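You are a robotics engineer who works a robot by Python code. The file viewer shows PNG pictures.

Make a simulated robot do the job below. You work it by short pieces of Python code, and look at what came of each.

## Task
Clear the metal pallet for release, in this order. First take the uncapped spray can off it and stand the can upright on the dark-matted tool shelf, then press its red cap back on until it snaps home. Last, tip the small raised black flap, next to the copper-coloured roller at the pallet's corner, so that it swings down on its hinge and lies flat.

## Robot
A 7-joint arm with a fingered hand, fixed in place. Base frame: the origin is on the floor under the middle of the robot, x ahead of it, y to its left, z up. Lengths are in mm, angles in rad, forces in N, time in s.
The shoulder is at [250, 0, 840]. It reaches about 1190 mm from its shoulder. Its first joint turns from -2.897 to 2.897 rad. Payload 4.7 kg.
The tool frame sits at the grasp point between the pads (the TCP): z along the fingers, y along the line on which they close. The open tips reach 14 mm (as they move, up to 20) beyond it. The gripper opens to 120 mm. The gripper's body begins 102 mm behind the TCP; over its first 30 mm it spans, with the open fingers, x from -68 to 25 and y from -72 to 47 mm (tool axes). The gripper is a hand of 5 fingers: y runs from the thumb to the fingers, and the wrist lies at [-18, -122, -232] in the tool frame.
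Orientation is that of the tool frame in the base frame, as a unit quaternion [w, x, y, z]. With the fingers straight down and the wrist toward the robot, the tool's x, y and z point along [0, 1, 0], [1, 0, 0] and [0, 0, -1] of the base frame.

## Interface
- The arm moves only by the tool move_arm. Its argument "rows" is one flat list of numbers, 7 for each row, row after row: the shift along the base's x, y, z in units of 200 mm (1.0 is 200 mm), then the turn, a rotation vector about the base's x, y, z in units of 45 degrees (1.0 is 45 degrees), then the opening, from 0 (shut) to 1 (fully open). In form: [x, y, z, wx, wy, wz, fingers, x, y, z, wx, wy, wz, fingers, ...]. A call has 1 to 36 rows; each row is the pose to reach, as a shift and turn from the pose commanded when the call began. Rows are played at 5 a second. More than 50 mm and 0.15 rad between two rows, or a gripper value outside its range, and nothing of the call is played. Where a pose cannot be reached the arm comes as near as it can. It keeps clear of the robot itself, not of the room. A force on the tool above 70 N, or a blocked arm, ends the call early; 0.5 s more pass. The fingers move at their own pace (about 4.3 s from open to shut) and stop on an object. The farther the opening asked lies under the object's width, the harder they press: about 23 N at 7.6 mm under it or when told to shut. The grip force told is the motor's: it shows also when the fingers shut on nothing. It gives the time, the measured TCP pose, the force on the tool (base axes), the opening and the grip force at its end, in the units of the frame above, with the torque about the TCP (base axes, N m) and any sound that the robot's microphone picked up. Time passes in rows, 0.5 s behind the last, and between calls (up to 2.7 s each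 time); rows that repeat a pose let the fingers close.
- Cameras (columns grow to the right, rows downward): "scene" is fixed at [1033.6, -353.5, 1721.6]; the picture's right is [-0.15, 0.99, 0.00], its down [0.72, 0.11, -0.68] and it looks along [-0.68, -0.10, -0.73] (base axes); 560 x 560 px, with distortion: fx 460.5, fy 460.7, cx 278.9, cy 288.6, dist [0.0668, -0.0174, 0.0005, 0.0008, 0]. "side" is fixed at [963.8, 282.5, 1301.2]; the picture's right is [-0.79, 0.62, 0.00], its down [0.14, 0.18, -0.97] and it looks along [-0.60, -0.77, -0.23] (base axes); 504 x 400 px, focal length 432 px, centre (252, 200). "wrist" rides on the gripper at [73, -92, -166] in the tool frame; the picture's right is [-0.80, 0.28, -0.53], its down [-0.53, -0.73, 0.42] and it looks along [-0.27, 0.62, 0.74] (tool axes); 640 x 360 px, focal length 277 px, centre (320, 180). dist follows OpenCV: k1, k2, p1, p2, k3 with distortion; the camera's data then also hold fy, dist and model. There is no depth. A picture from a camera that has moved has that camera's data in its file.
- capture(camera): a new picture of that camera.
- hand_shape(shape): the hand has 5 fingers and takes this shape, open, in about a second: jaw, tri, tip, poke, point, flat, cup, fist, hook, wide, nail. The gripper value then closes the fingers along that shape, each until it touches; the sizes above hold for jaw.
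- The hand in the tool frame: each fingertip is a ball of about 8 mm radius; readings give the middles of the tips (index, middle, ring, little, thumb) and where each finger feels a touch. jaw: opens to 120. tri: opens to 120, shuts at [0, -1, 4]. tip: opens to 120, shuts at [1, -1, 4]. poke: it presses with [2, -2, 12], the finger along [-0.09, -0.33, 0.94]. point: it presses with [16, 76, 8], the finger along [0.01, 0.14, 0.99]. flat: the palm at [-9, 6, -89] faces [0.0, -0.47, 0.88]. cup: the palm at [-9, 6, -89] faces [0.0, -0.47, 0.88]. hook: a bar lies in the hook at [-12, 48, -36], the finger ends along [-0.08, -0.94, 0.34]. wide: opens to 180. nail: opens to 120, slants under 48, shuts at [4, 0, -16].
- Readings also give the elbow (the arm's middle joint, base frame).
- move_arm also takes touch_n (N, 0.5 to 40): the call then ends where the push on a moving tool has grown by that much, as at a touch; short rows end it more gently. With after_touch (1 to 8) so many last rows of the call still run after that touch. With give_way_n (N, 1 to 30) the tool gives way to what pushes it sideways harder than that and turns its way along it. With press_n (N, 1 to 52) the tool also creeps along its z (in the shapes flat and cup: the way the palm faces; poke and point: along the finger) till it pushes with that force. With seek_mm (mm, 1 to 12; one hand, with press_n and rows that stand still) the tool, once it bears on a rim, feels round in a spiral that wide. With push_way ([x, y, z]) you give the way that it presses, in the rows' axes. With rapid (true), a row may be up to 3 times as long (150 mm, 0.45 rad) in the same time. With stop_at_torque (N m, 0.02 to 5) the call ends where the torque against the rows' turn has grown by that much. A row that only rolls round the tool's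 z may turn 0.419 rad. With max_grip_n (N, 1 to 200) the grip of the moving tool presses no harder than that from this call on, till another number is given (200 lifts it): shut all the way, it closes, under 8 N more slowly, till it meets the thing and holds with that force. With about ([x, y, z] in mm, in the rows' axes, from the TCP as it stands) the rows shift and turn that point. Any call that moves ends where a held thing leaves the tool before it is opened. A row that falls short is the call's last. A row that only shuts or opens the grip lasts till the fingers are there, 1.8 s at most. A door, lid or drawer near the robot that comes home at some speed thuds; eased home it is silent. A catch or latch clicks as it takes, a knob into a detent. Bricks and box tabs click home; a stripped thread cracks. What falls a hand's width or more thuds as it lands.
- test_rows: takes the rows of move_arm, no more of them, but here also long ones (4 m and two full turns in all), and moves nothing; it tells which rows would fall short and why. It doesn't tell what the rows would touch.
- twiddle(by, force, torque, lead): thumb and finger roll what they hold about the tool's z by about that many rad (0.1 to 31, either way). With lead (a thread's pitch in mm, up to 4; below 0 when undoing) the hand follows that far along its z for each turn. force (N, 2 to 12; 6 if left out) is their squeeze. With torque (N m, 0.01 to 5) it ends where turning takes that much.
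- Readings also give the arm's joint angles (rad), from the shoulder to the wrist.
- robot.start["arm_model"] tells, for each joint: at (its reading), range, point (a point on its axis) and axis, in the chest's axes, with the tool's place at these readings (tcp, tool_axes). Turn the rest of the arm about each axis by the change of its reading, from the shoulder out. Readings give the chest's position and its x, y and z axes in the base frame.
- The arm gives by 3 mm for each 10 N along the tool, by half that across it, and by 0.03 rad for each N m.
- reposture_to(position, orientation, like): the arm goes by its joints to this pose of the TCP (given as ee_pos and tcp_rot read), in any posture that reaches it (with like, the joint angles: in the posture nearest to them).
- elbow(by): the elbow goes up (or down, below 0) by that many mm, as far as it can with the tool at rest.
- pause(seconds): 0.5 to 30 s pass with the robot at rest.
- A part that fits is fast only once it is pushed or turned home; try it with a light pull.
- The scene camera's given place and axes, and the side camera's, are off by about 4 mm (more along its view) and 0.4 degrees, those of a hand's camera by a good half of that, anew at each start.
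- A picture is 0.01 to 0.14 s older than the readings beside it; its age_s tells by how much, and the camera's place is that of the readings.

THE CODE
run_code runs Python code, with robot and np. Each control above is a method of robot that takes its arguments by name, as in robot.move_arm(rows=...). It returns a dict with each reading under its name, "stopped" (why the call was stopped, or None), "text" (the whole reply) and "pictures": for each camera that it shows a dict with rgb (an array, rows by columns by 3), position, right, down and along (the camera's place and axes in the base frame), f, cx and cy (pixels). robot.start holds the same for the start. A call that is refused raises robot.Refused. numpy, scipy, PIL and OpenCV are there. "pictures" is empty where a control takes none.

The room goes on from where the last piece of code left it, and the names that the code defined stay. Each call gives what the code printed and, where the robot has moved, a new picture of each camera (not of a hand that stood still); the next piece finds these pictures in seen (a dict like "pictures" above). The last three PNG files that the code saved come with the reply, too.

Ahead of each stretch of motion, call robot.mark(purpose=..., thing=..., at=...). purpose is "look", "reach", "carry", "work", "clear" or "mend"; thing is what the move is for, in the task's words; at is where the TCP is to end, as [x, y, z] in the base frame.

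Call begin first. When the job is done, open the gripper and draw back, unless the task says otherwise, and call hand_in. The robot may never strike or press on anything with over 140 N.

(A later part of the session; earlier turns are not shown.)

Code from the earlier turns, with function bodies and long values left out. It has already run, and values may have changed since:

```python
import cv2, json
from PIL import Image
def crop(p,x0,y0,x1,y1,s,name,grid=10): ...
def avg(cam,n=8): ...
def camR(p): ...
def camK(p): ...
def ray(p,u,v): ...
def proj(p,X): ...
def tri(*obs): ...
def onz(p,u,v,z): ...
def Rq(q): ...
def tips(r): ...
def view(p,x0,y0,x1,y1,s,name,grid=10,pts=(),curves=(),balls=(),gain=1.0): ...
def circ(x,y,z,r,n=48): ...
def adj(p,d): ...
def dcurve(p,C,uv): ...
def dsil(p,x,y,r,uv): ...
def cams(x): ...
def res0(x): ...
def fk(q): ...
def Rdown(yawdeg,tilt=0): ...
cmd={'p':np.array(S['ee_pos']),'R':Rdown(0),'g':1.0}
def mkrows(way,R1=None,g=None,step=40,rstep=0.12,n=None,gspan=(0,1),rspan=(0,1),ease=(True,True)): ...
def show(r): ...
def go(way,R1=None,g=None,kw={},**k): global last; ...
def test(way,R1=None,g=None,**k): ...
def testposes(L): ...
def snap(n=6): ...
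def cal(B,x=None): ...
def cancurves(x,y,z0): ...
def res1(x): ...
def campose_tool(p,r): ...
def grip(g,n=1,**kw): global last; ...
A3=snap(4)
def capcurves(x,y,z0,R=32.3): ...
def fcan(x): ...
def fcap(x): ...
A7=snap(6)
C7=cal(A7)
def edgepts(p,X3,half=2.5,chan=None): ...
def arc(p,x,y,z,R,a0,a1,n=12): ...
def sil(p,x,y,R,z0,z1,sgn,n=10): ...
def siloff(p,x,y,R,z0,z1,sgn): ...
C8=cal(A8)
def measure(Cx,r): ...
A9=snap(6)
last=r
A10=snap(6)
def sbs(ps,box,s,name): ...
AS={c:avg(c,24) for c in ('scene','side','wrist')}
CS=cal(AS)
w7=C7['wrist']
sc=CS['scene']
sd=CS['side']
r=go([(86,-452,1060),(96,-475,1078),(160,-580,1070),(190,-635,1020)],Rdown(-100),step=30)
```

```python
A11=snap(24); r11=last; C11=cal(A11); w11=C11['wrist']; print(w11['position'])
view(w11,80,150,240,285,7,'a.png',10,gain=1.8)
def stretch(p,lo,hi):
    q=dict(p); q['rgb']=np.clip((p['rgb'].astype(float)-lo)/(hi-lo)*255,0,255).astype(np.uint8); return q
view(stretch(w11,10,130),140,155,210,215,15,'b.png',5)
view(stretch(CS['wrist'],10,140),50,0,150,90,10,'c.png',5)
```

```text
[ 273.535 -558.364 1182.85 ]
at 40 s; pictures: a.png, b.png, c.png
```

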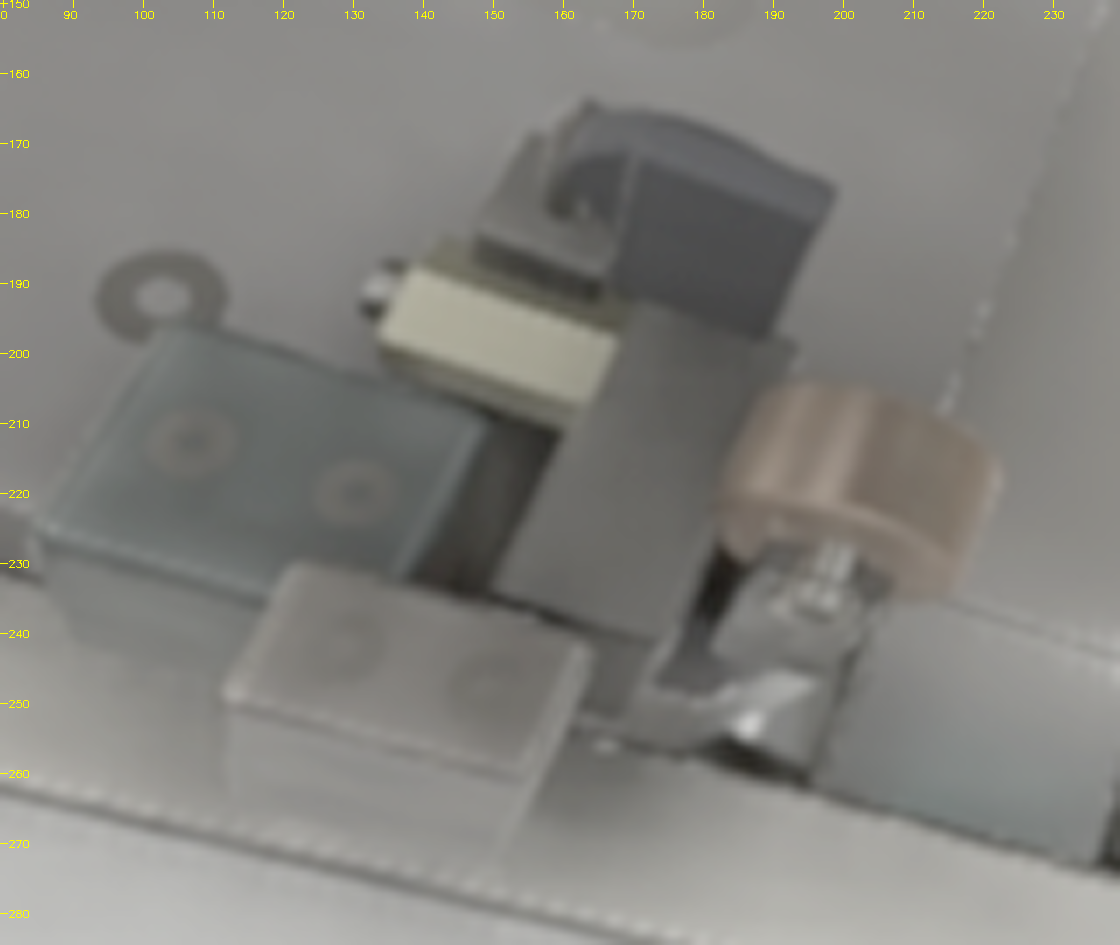

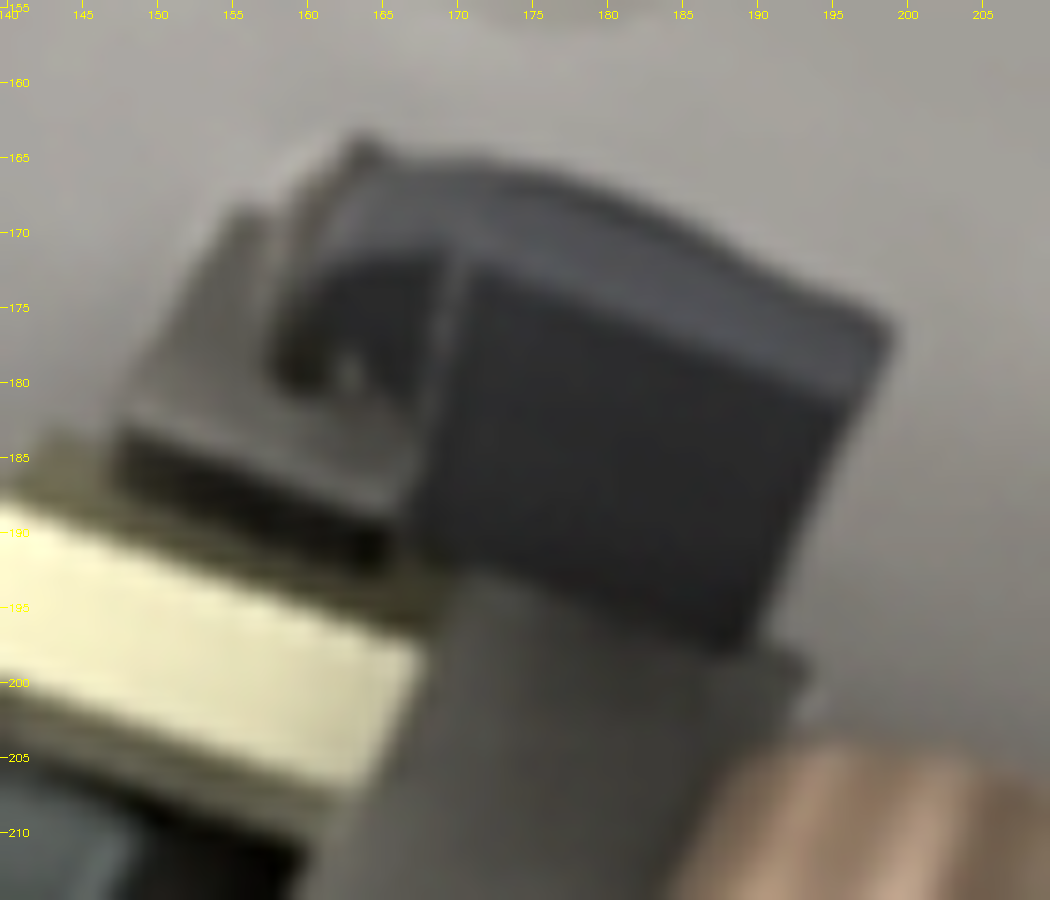

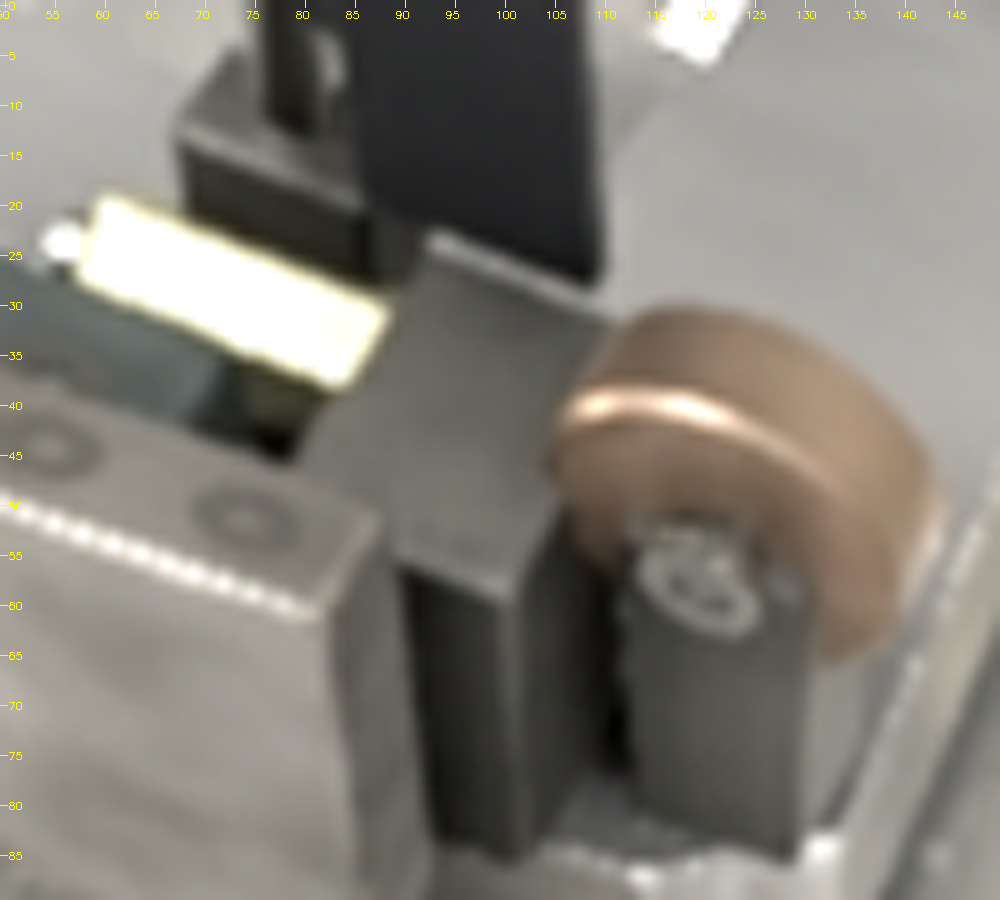

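```python
wS=CS['wrist']
for n,o in {'flap top near -x':[(w11,(196.3,181.5)),(w7,(108.7,17.8))],
'flap top near +x':[(w11,(170,171.3)),(w7,(85.3,8))],
'flap top far -x':[(w11,(199.3,176)),(w7,(110.2,14))],
'bar far +x':[(w11,(170.7,192.3)),(w7,(96.3,42.7)),(wS,(92.5,22.5))],
'bar far -x':[(w11,(193.5,198.7)),(w7,(112.5,51)),(wS,(111,31.3))],
'bar near -x':[(w11,(175,241)),(w7,(103.5,76.5)),(wS,(100.5,59))],
'stopblock near +x':[(w11,(147.3,182)),(w7,(73.3,34.5)),(wS,(67.3,12.5))],
'stopblock near -x':[(w11,(166,189)),(w7,(90.5,41)),(wS,(85.5,20))],
'stopblock far +x':[(w11,(155.3,168)),(w7,(78.5,26)),(wS,(72.7,4.5))],
'pin base':[(w11,(160,181)),(w7,(84.5,34)),(wS,(78.5,13))],
'cream far +x':[(w11,(138.5,187.5)),(w7,(67,39.8)),(wS,(59.5,18.7))],
'cream near -x':[(w11,(163,207.3)),(w7,(89,57)),(wS,(83.5,38))],
'green far +x':[(w11,(104,194.5)),(w7,(38,39))],
'roller axle':[(w11,(195,234)),(w7,(121,75)),(wS,(119,58))]}.items():
    print(n,tri(*o))
def ony(p,u,v,y):
    r=ray(p,u,v);return p['position']+r*(y-p['position'][1])/r[1]
def rect(p,y,x0=325,x1=240,z0=990,z1=890,s=7):
    xs=np.linspace(x0,x1,abs(x1-x0)*s);zs=np.linspace(z0,z1,abs(z1-z0)*s);Xg,Zg=np.meshgrid(xs,zs)
    U=proj(p,np.c_[Xg.ravel(),np.full(Xg.size,y),Zg.ravel()]).reshape(*Xg.shape,2).astype(np.float32)
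    im=cv2.remap(stretch(p,10,140)['rgb'],U[...,0],U[...,1],cv2.INTER_CUBIC)
    for x in range(x1,x0,10): cv2.putText(im,'|'+str(x),(int((x0-x)*s),12),0,.35,(255,255,0),1)
    for z in range(z1,z0,10): cv2.putText(im,'-'+str(z),(0,int((z0-z)*s)+3),0,.35,(255,255,0),1)
    return im
Image.fromarray(np.hstack([rect(w7,-662),rect(w11,-662)])).save('a.png')
Image.fromarray(np.hstack([rect(sd,-662),rect(cal(A3)['wrist'],-662)])).save('b.png')
```

```text
flap top near -x (array([ 274.489, -663.318,  976.189]), [array([-0.7,  0.1]), array([ 0.6, -0. ])])
flap top near +x (array([ 293.722, -664.025,  975.04 ]), [array([-0.4,  0. ]), array([0.3, 0. ])])
flap top far -x (array([ 274.357, -667.7  ,  977.753]), [array([-0.9,  0.2]), array([ 0.8, -0. ])])
bar far +x (array([ 289.177, -666.487,  934.055]), [array([-0.2,  0.1]), array([-0.9, -0.4]), array([1.1, 0.5])])
bar far -x (array([ 272.839, -666.949,  932.579]), [array([-3.8,  0.8]), array([ 1.1, -0.9]), array([2.4, 0.7])])
bar near -x (array([ 270.696, -628.911,  929.444]), [array([-1.7,  0.4]), array([-0.1, -0.4]), array([1.8, 0.4])])
stopblock near +x (array([ 309.733, -668.924,  931.089]), [array([-1.2,  0.2]), array([-0.4, -0.7]), array([1.6, 0.8])])
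stopblock near -x (array([ 294.665, -668.076,  932.203]), [array([-1.5,  0.3]), array([-0.6, -0.7]), array([2.1, 0.8])])
stopblock far +x (array([ 310.367, -684.006,  930.388]), [array([-1.7,  0.1]), array([-0.4, -0.3]), array([2. , 0.5])])
pin base (array([ 301.547, -672.703,  933.407]), [array([-1.4,  0.2]), array([-0.8, -0.3]), array([2.2, 0.4])])
cream far +x (array([ 314.462, -664.351,  924.453]), [array([-1.4,  0.2]), array([-0.7, -0.5]), array([2.2, 0.7])])
cream near -x (array([ 291.943, -654.896,  921.916]), [array([-3.4,  0.5]), array([ 0. , -0.5]), array([3.2, 0.6])])
green far +x (array([ 331.434, -649.125,  926.337]), [array([ 0.2, -0. ]), array([-0.1, -0. ])])
roller axle (array([ 258.343, -639.556,  928.936]), [array([-1.6,  0.4]), array([-0.5, -0.5]), array([2. , 0.4])])
at 40 s; pictures: a.png, b.png
```

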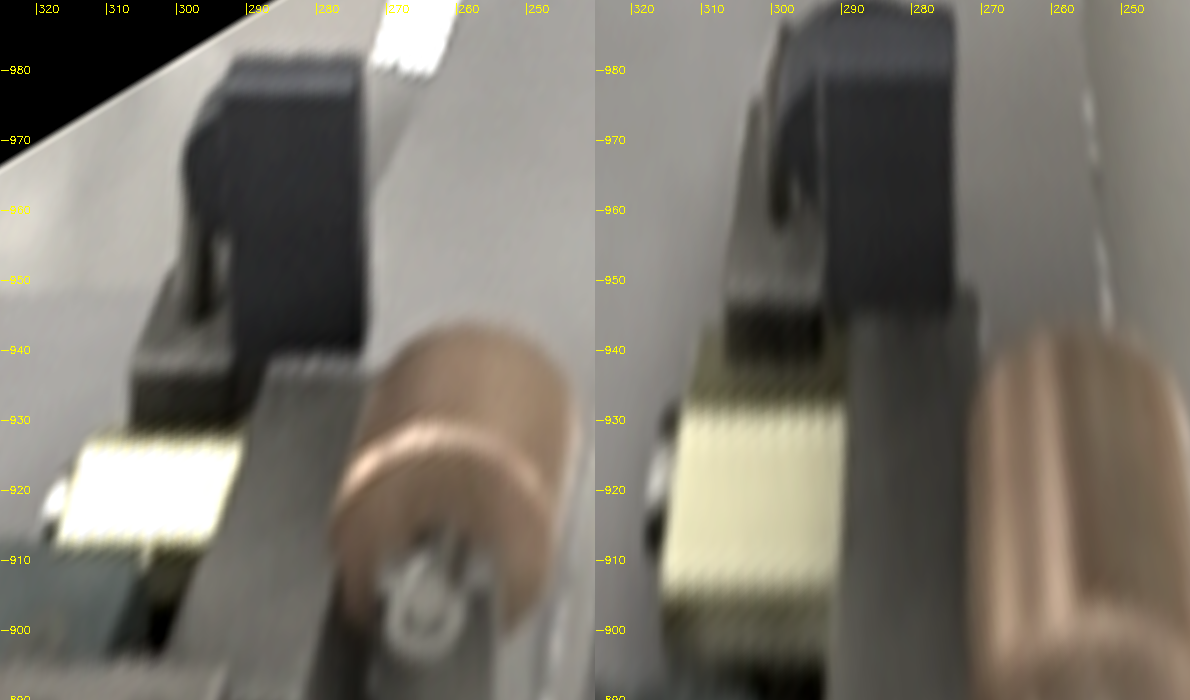

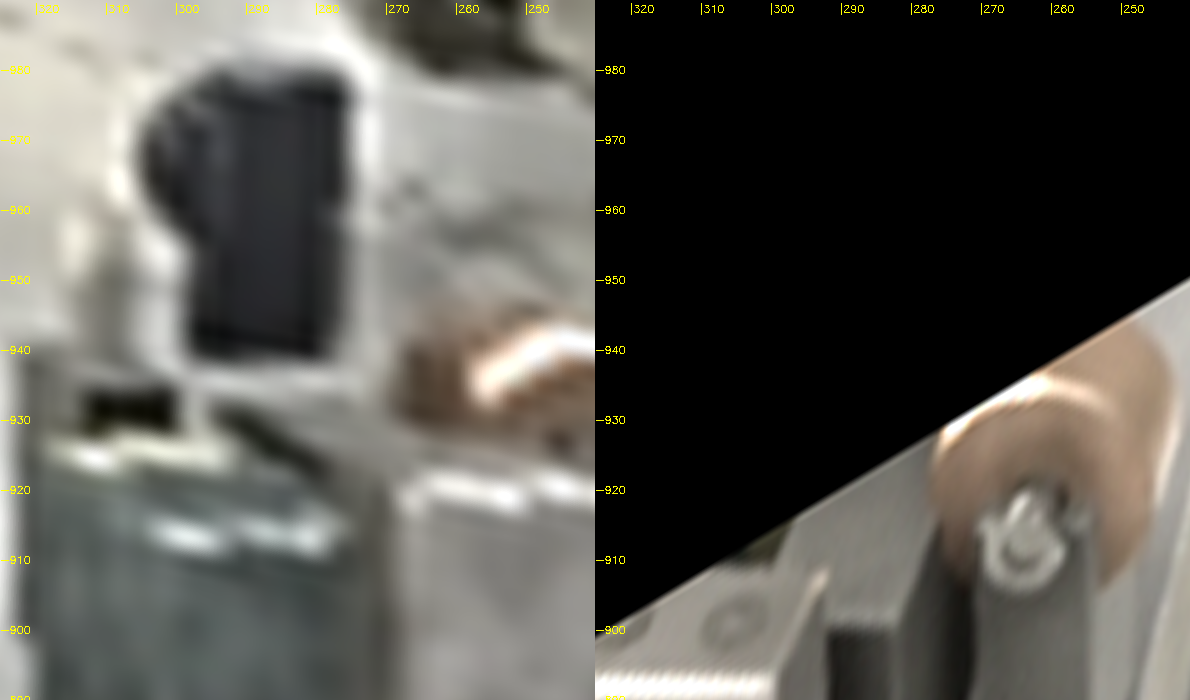

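```python
def vline(x,y,z0,z1,n=14): return np.c_[np.full(n,x),np.full(n,y),np.linspace(z0,z1,n)]
def onx(p,u,v,x):
    r=ray(p,u,v);return p['position']+r*(x-p['position'][0])/r[0]
for n,p,x,y in [('w7 -x',w7,274,-668),('w8 -x',C8['wrist'],274,-668),('w11 -x',w11,274,-665),('w11 +x',w11,292.5,-663.5),('side -x',sd,275,-663.5),('scene',sc,274,-663.5)]:
    E=edgepts(p,vline(x,y,941,974)); 
    Q=np.array([(onx(p,*e,x) if n=='scene' else ony(p,*e,y)) for e in E if e[1]>2])
    k=1 if n=='scene' else 0
    print(n,Q[:,k].round(1),Q[[0,-1],2].round(0),np.polyfit(Q[:,2],Q[:,k],1)[0])
def box(x0,x1,y0,y1,z0,z1):
    return [np.array([(x0,y0,z),(x1,y0,z),(x1,y1,z),(x0,y1,z),(x0,y0,z)],float) for z in(z0,z1)]+[np.array([(x,y,z0),(x,y,z1)],float) for x in(x0,x1) for y in(y0,y1)]
view(sc,175,248,225,308,17,'a.png',5,gain=1.5,curves=box(274,293,-668,-663.5,937,977))
view(stretch(C8['wrist'],15,90),70,0,125,50,18,'b.png',5)
view(stretch(w7,15,90),70,0,125,58,16,'c.png',5)
```

```text
w7 -x [274.2 274.3 274.3 274.2 274.3 274.4 274.5 275.  274.8 274.7 274.6 274.7 274.9 274.9] [941. 973.] 0.02436129424099959
w8 -x [275.8 275.8 275.7 275.6 275.6 275.6 275.7 275.8 275.8 275.7 275.7 275.7 272.2 275.8] [940. 973.] -0.03576353411141606
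w11 -x [273.8 273.6 273.6 273.6 273.7 273.7 273.8 273.7 273.7 273.8 273.8 273.8 273.6 273.4] [941. 974.] -0.0007039624397876355
w11 +x [292.9 292.  292.9 292.4 292.2 292.3 292.1 292.1 293.5 293.5 293.5 293.7 293.8 293.7] [941. 974.] 0.04885678522823193
side -x [276.  274.7 274.3 274.3 274.3 274.3 274.3 274.3 274.  273.6 274.  274.  274.  273.6] [941. 974.] -0.04278805690043024
scene [-667.1 -666.8 -666.6 -666.  -665.8 -665.5 -665.3 -664.8 -664.8 -664.5 -664.5 -664.3 -664.  -664. ] [940. 974.] 0.09321496163171096
at 40 s; pictures: a.png, b.png, c.png
```

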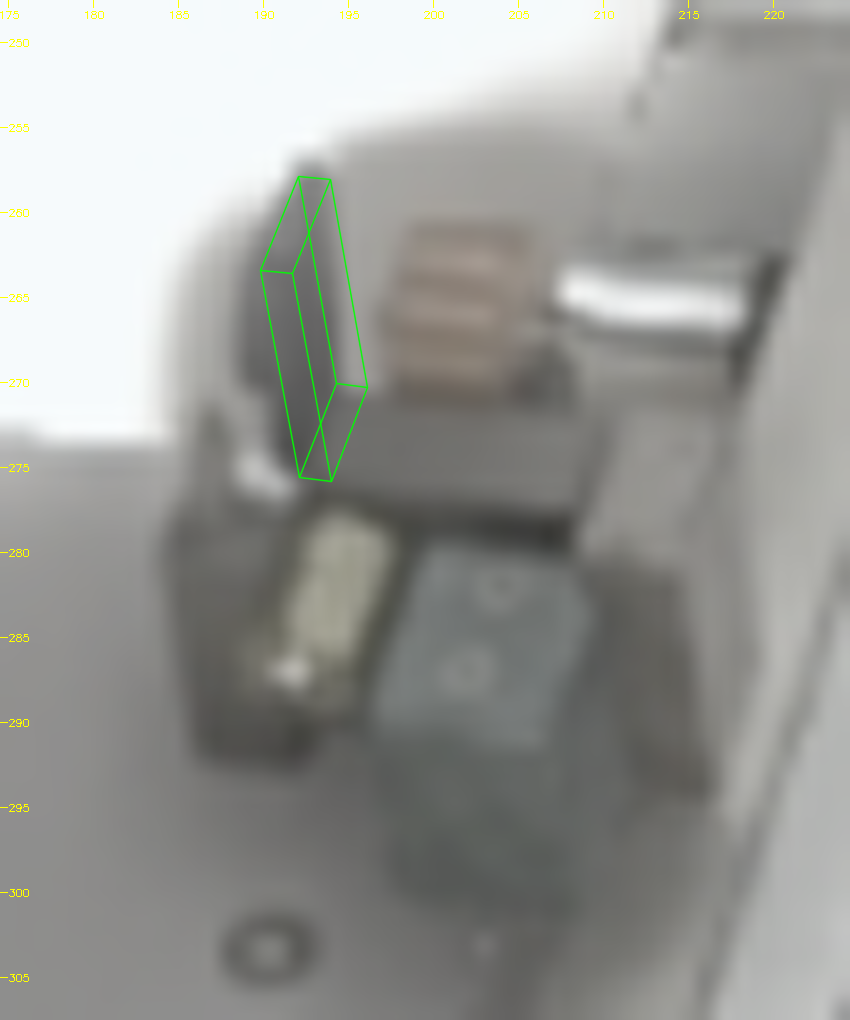

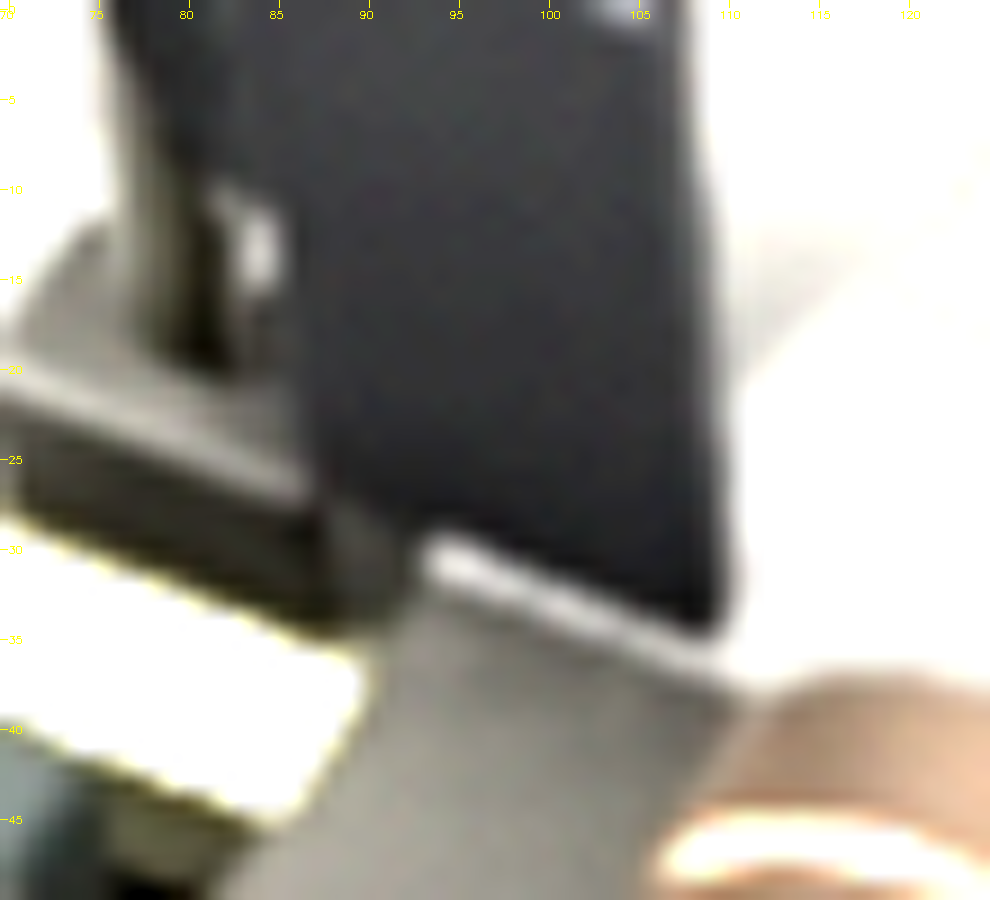

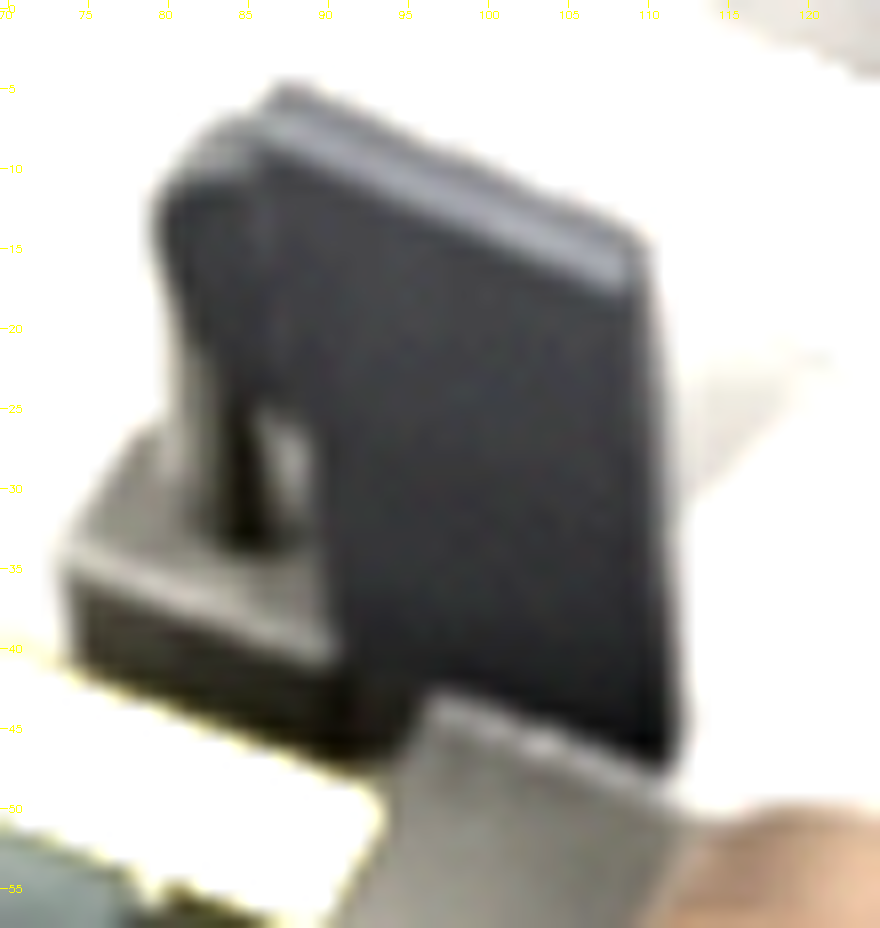

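```python
robot.mark(purpose='reach',thing='black flap',at=[281,-645,975])
r=robot.hand_shape(shape='poke'); show(r); last=r
```

```text
t: 41.7
ee_pos: [187.1, -635.5, 1018.1]
tcp_rot: [-0.001, 0.996, -0.088, -0.001]
contact_force: [0.4, 0.6, -0.3]
wrist_torque: [0.04, 0.02, 0.02]
opening: 0.0
grasp_force: 0.0
shape: poke
fingertips: [[2.8, 10.5, 6.4], [-11.5, -4.8, -50.5], [-29.3, -8.0, -59.8], [-46.5, -11.0, -67.5], [46.4, 45.9, -36.5]]
joint angles: [1.684, -0.084, 0.346, 1.534, -0.061, 0.703, 0.096]
elbow: [240.8, -85.4, 1305.3]
at 42 s; pictures: scene, wrist, side
```

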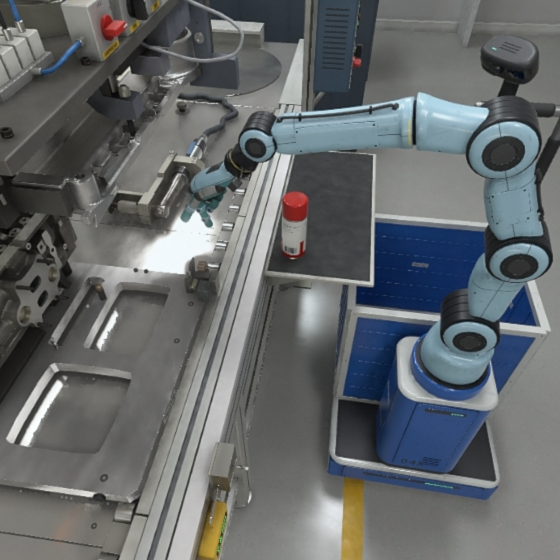

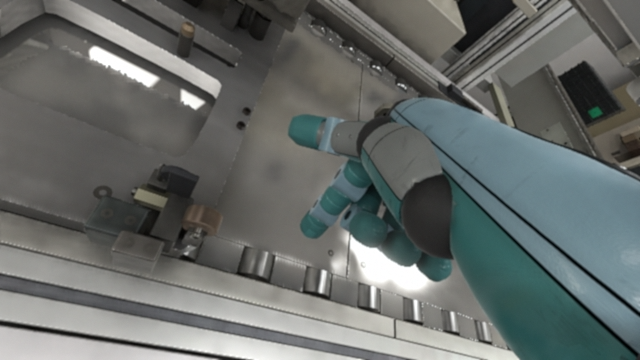

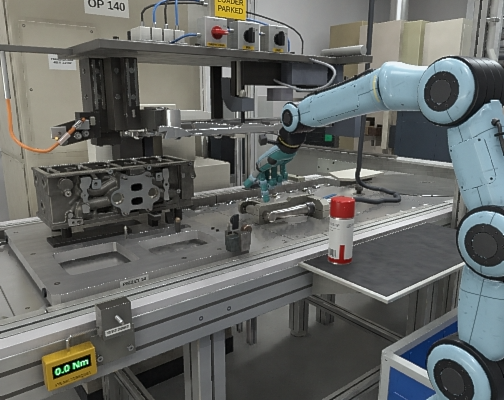

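```python
cmd['g']=1.0
r=go([(250,-635,1008),(276,-635,988),(280,-636,976)],Rdown(-90),step=22)
A12=snap(6); r12=last; C12=cal(A12); T=tips(r12); print(T)
fl=box(274,293,-668,-663.5,976,977)
view(C12['wrist'],230,130,400,300,6,'a.png',curves=fl,balls=[(t,8) for t in T],gain=1.5)
view(C12['scene'],160,215,240,305,11,'b.png',curves=fl,balls=[(t,8) for t in T],gain=1.3)
view(C12['side'],200,175,280,260,11,'c.png',curves=fl,balls=[(t,8) for t in T],gain=1.3)
```

```text
7 rows
t: 43.6
ee_pos: [277.8, -636.8, 973.6]
tcp_rot: [-0.002, 1.0, -0.004, -0.002]
contact_force: [-0.1, 0.1, -0.8]
wrist_torque: [-0.01, -0.04, -0.03]
opening: 0.0
grasp_force: 0.1
shape: poke
fingertips: [[3.5, 0.5, 3.6], [-10.9, -4.1, -56.4], [-30.0, -7.6, -66.0], [-43.7, -10.2, -73.5], [7.3, -4.4, -48.6]]
joint angles: [1.546, -0.091, 0.393, 1.59, -0.037, 0.609, 0.052]
elbow: [253.8, -90.2, 1304.4]
joints allow a turn about the tool's z of: [2.443, -2.618]
[[ 281.282 -637.313  969.984]
 [ 267.158 -632.84  1030.059]
 [ 248.125 -629.226 1039.75 ]
 [ 234.476 -626.546 1047.315]
 [ 285.329 -632.654 1022.187]]
at 44 s; pictures: scene, wrist, side, a.png, b.png, c.png
```

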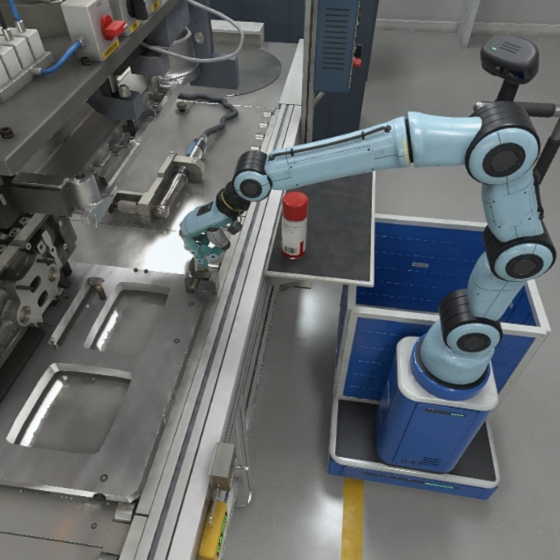

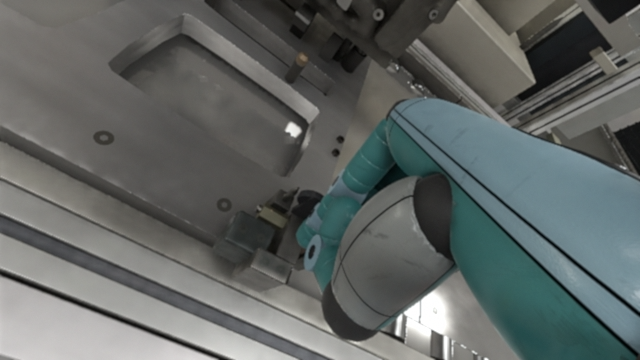

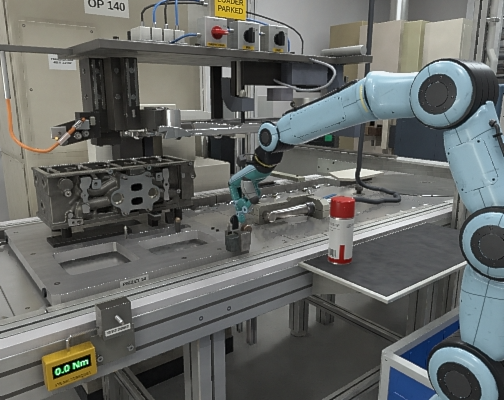

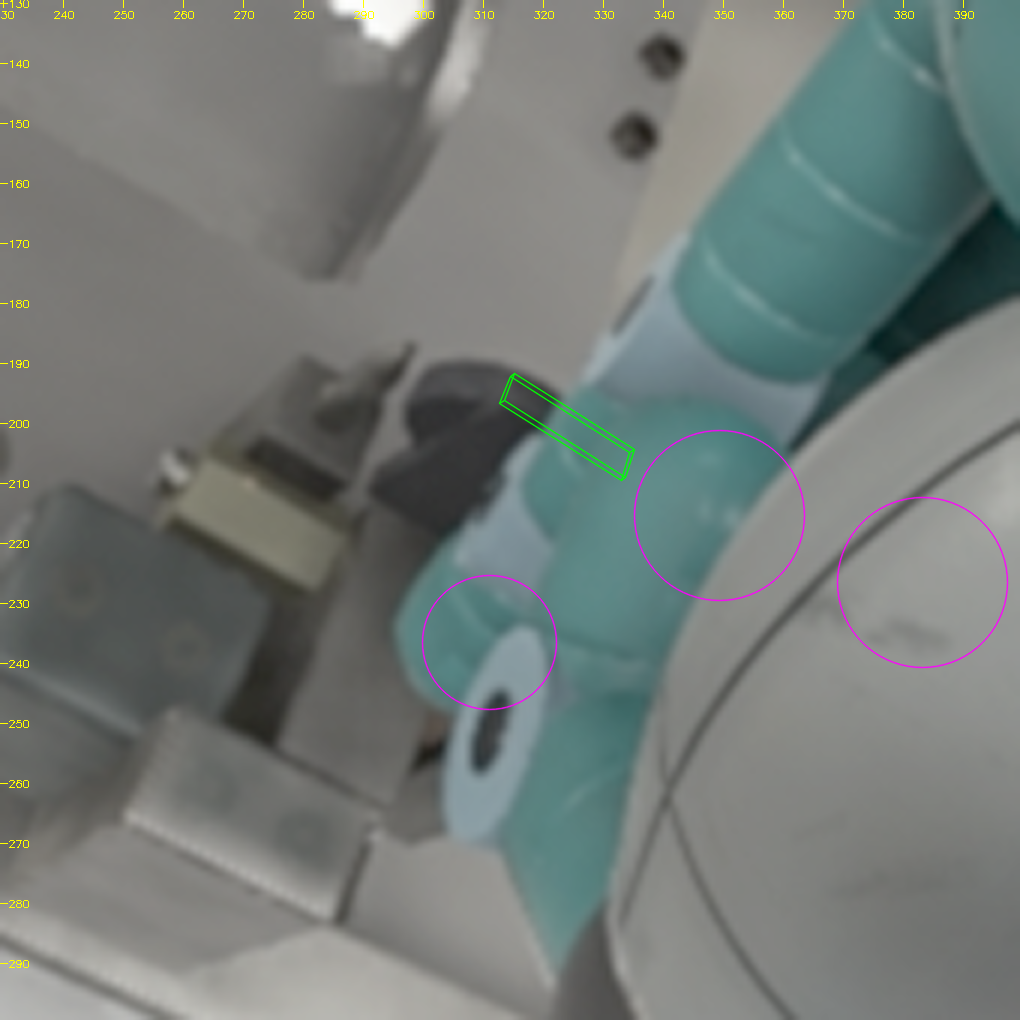

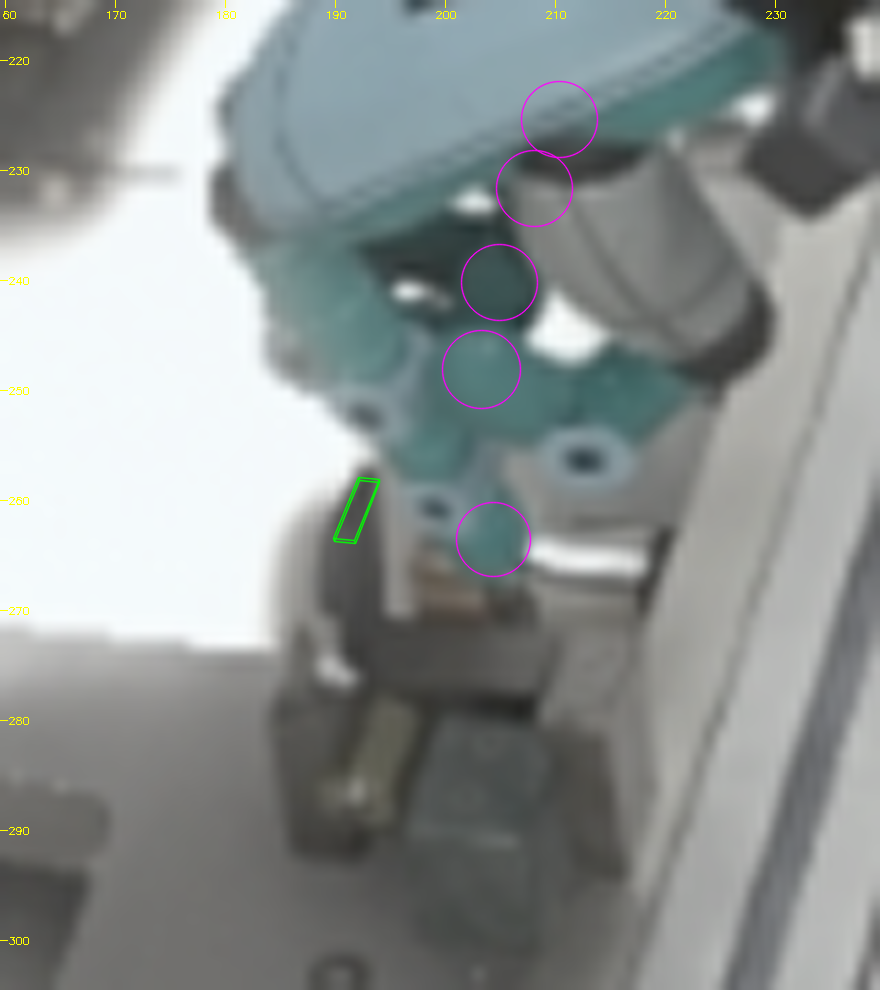

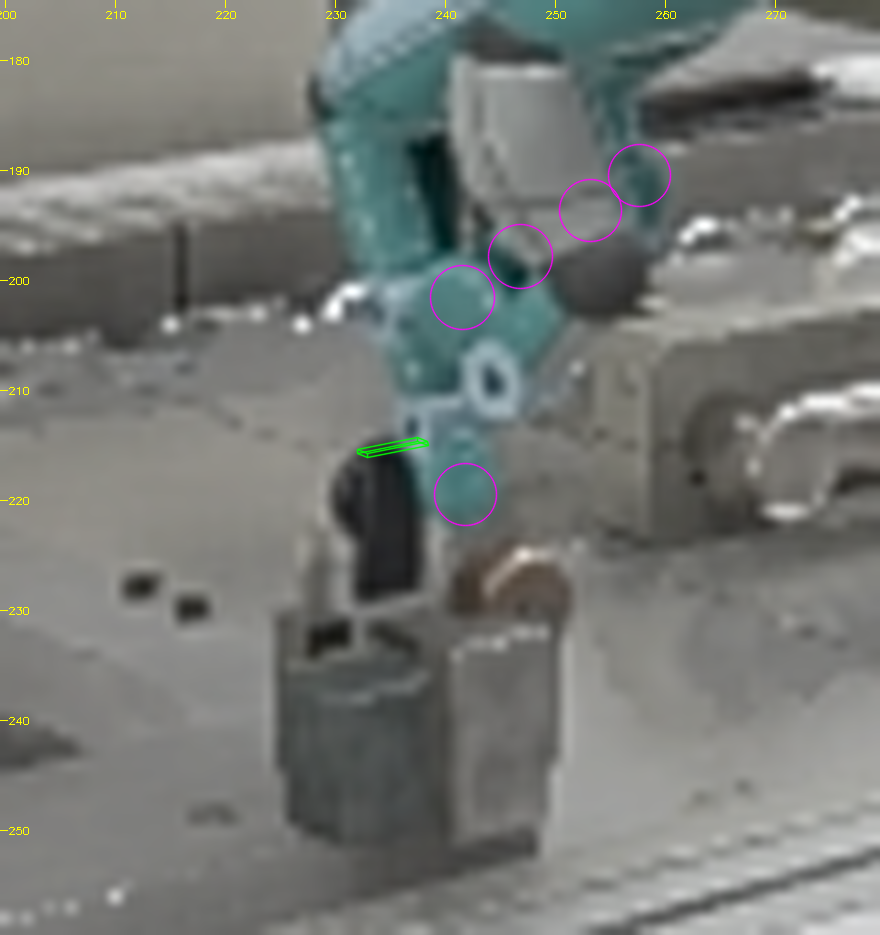

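```python
robot.mark(purpose='work',thing='black flap',at=[279,-672,976])
r=go([(279,-672,976)],n=14,ease=(False,False),kw=dict(touch_n=2.5))
A13=snap(6); r13=last; C13=cal(A13); T=tips(r13); print(T[0])
view(C13['wrist'],230,150,400,320,6,'a.png',curves=fl,gain=1.5)
view(C13['scene'],150,215,230,305,11,'b.png',curves=fl,balls=[(T[0],8)],gain=1.3)
view(C13['side'],195,175,275,260,11,'c.png',curves=fl,balls=[(T[0],8)],gain=1.3)
```

```text
14 rows
t: 46.0
ee_pos: [279.1, -652.3, 975.9]
tcp_rot: [-0.001, 1.0, -0.004, -0.002]
contact_force: [-1.4, 2.5, 1.6]
wrist_torque: [-0.01, 0.05, 0.04]
opening: 0.0
grasp_force: 0.2
shape: poke
fingertips: [[3.5, -1.2, 3.0], [-10.9, -4.1, -56.4], [-30.0, -7.6, -66.0], [-43.7, -10.2, -73.5], [7.3, -4.4, -48.6]]
touch: [[4.4, 9.5, -1.5], -, -, -, -]
joint angles: [1.548, -0.054, 0.384, 1.548, -0.033, 0.62, 0.047]
elbow: [250.1, -104.2, 1300.7]
joints allow a turn about the tool's z of: [2.443, -2.443]
stopped in row 10: the force on the tool changed by as much as was asked; the commanded pose now lies on the row's line, as far along as the tool got
[ 282.597 -651.122  972.888]
at 46 s; pictures: scene, wrist, side, a.png, b.png, c.png
```

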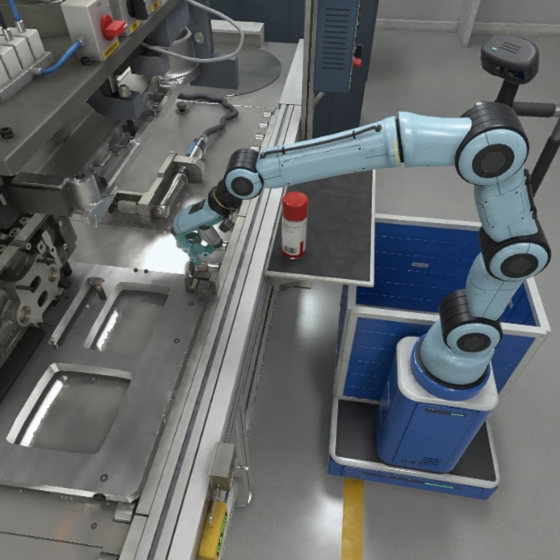

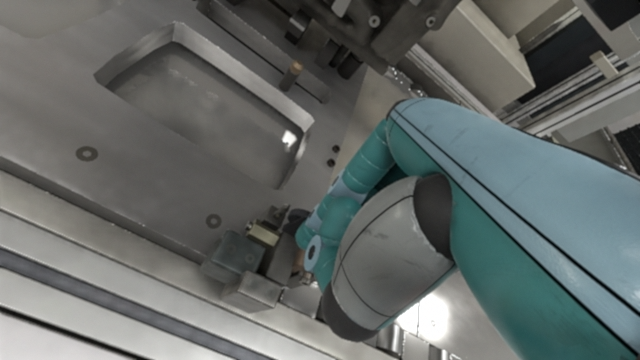

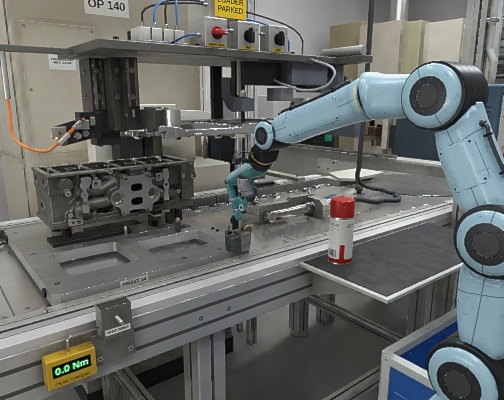

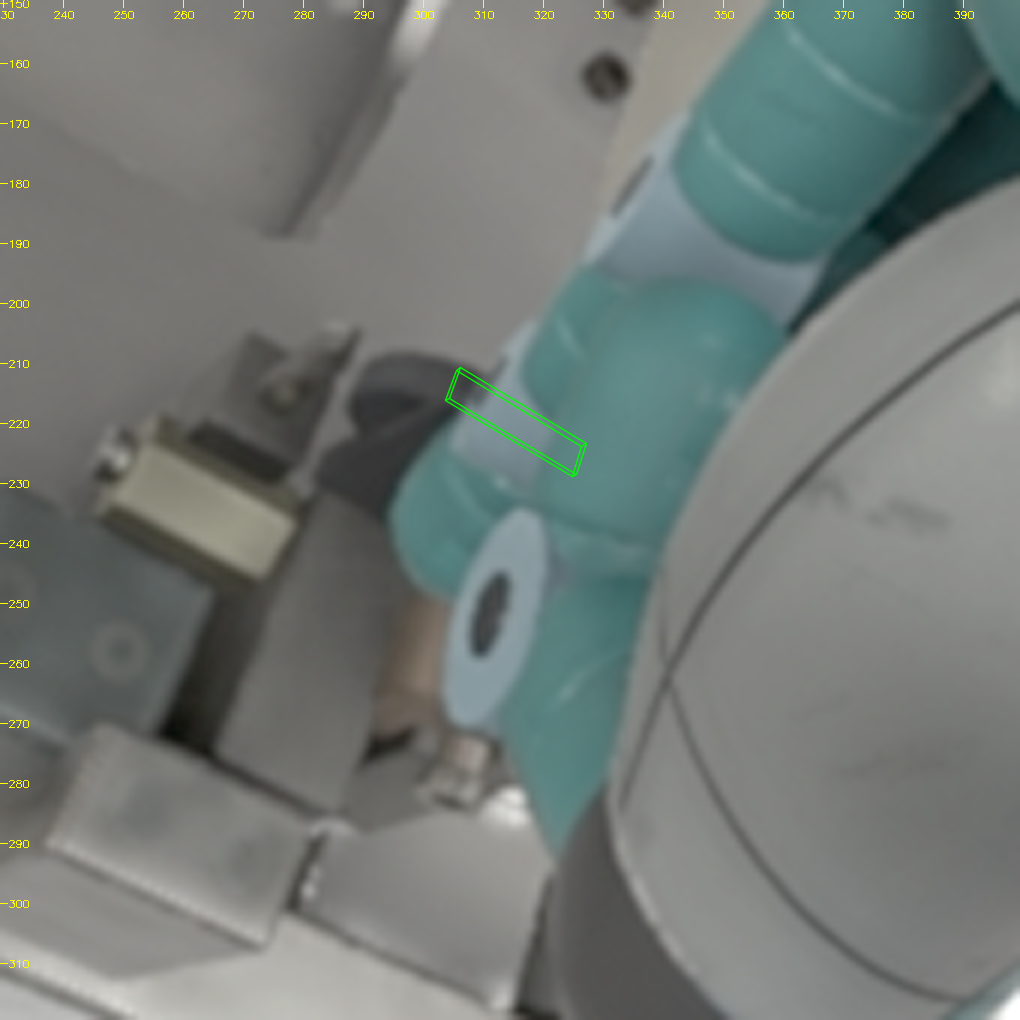

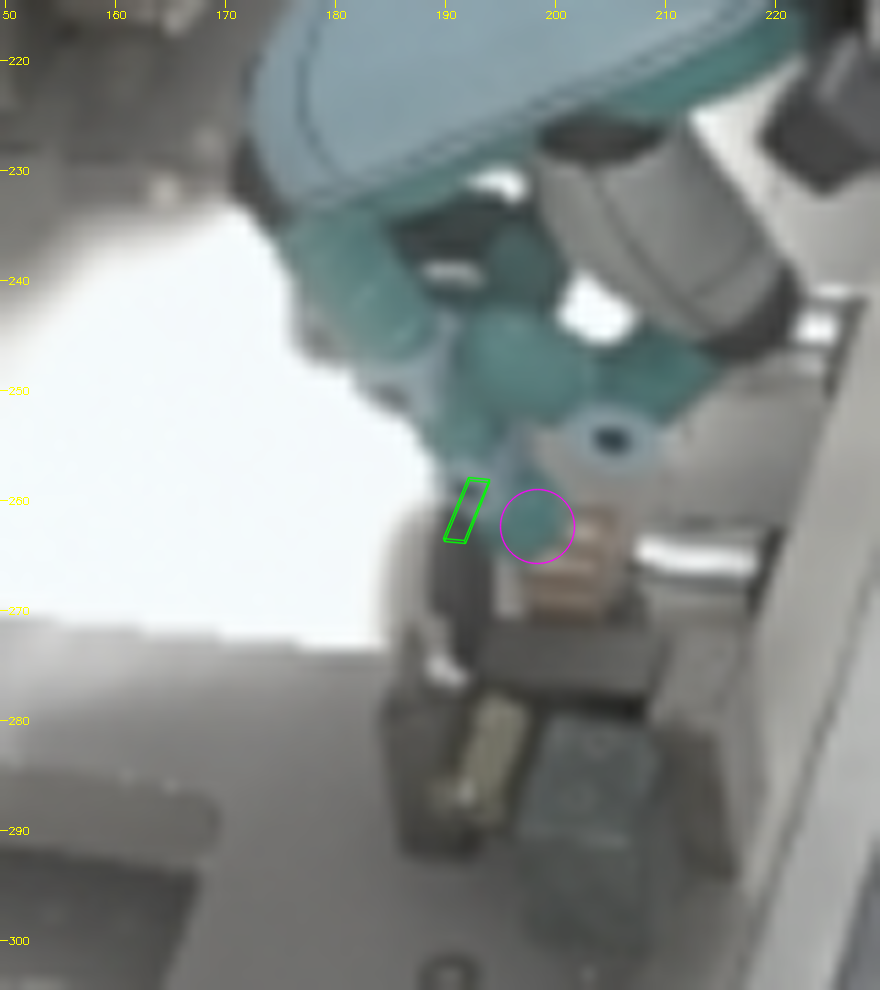

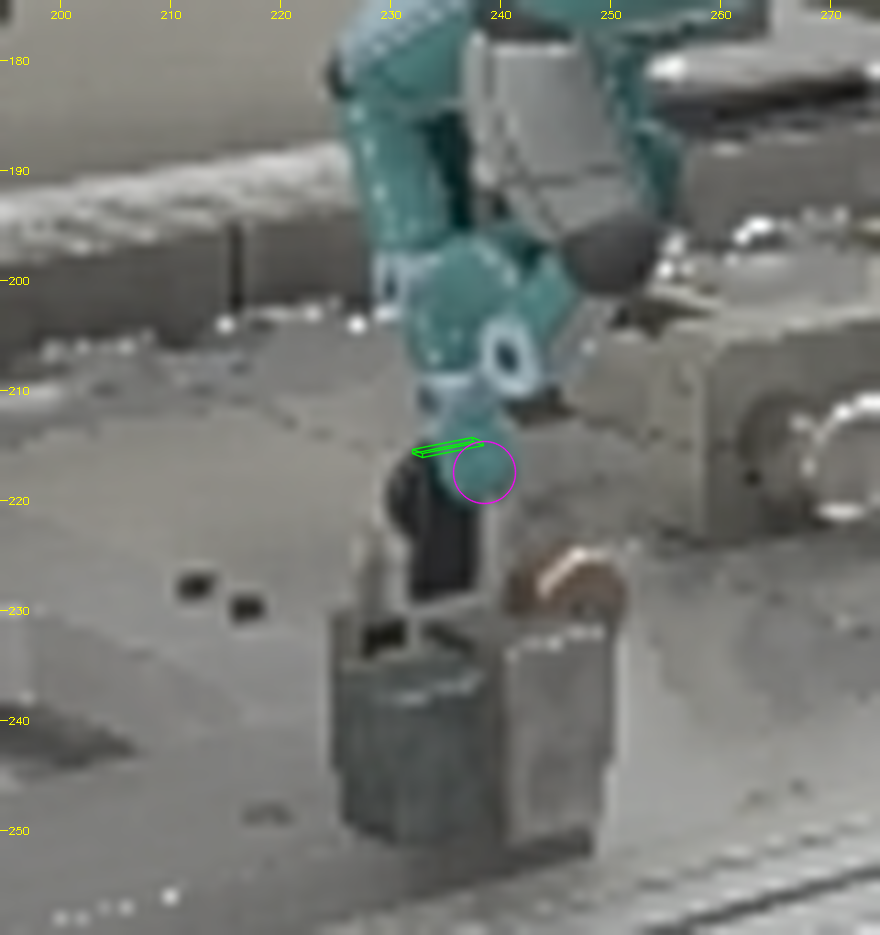

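```python
A13=snap(20); C13=cal(A13)
sbs([stretch(A11['side'],10,160),stretch(A13['side'],10,160)],(220,208,248,238),20,'a.png')
sbs([stretch(A11['scene'],10,200),stretch(A13['scene'],10,200)],(178,252,206,282),20,'b.png')
print(A11['side']['rgb'][217:229,227:234,1]);print(A13['side']['rgb'][217:229,227:234,1])
print(A11['scene']['rgb'][262:272,185:197,1]);print(A13['scene']['rgb'][262:272,185:197,1])
view(stretch(C13['wrist'],15,140),245,190,320,255,15,'c.png',5)
```

```text
[[124 123 127 115  58  54  46]
 [121 121 129  81  51  33  45]
 [121 124 130  53  49  32  48]
 [123 126 120  47  33  31  41]
 [122 126 136  52  26  30  39]
 [113 111 132  82  34  28  37]
 [115 100 100 109  68  31  32]
 [130 106  93 126 121  56  31]
 [127  95  82 112 121  56  28]
 [113  77  68  94  98  44  26]
 [ 92  72  71 103 106  42  23]
 [ 92  73  74 107 109  36  19]]
[[124 123 127 116  56  51  37]
 [121 121 128  81  49  24  37]
 [121 124 130  52  44  23  41]
 [122 126 120  46  27  22  36]
 [122 126 136  52  22  24  34]
 [113 111 132  83  31  21  32]
 [114 100 100 110  69  28  30]
 [130 105  93 126 121  56  28]
 [127  94  81 112 121  56  26]
 [112  75  67  94  98  44  23]
 [ 92  70  71 103 106  43  22]
 [ 91  71  73 108 109  36  16]]
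[[237 206 175 158 129  88  80  77  77  98 126 127]
 [221 184 157 140 107  80  76  73  74  90 123 127]
 [204 168 148 129  93  80  73  70  69  83 120 124]
 [191 159 143 125  87  79  72  67  67  80 118 121]
 [182 153 138 117  82  74  69  64  63  72 115 116]
 [175 148 134 110  79  70  67  62  61  69 114 114]
 [168 143 130 107  75  67  65  60  59  66 113 116]
 [164 140 128 107  71  63  63  58  56  65 112 116]
 [164 137 125 112  79  62  60  56  54  62 104 114]
 [163 130 111 115 106  82  58  53  53  55  68  72]]
[[234 201 168 152 119  70  56  65  88  96  96  94]
 [216 176 147 130  94  65  59  57  70  81  86  91]
 [198 160 137 120  80  64  58  54  59  70  82  87]
 [186 151 134 115  75  64  57  52  53  66  92  90]
 [177 146 130 107  71  61  55  51  50  60 104 103]
 [171 142 127 102  68  59  55  50  48  58 105 105]
 [164 138 124 100  66  57  54  49  47  57 105 108]
 [161 136 123 101  63  53  53  48  46  56 105 110]
 [162 133 121 107  73  54  50  46  45  54  99 108]
 [161 125 107 110 100  76  50  45  44  49  63  68]]
at 46 s; pictures: a.png, b.png, c.png
```

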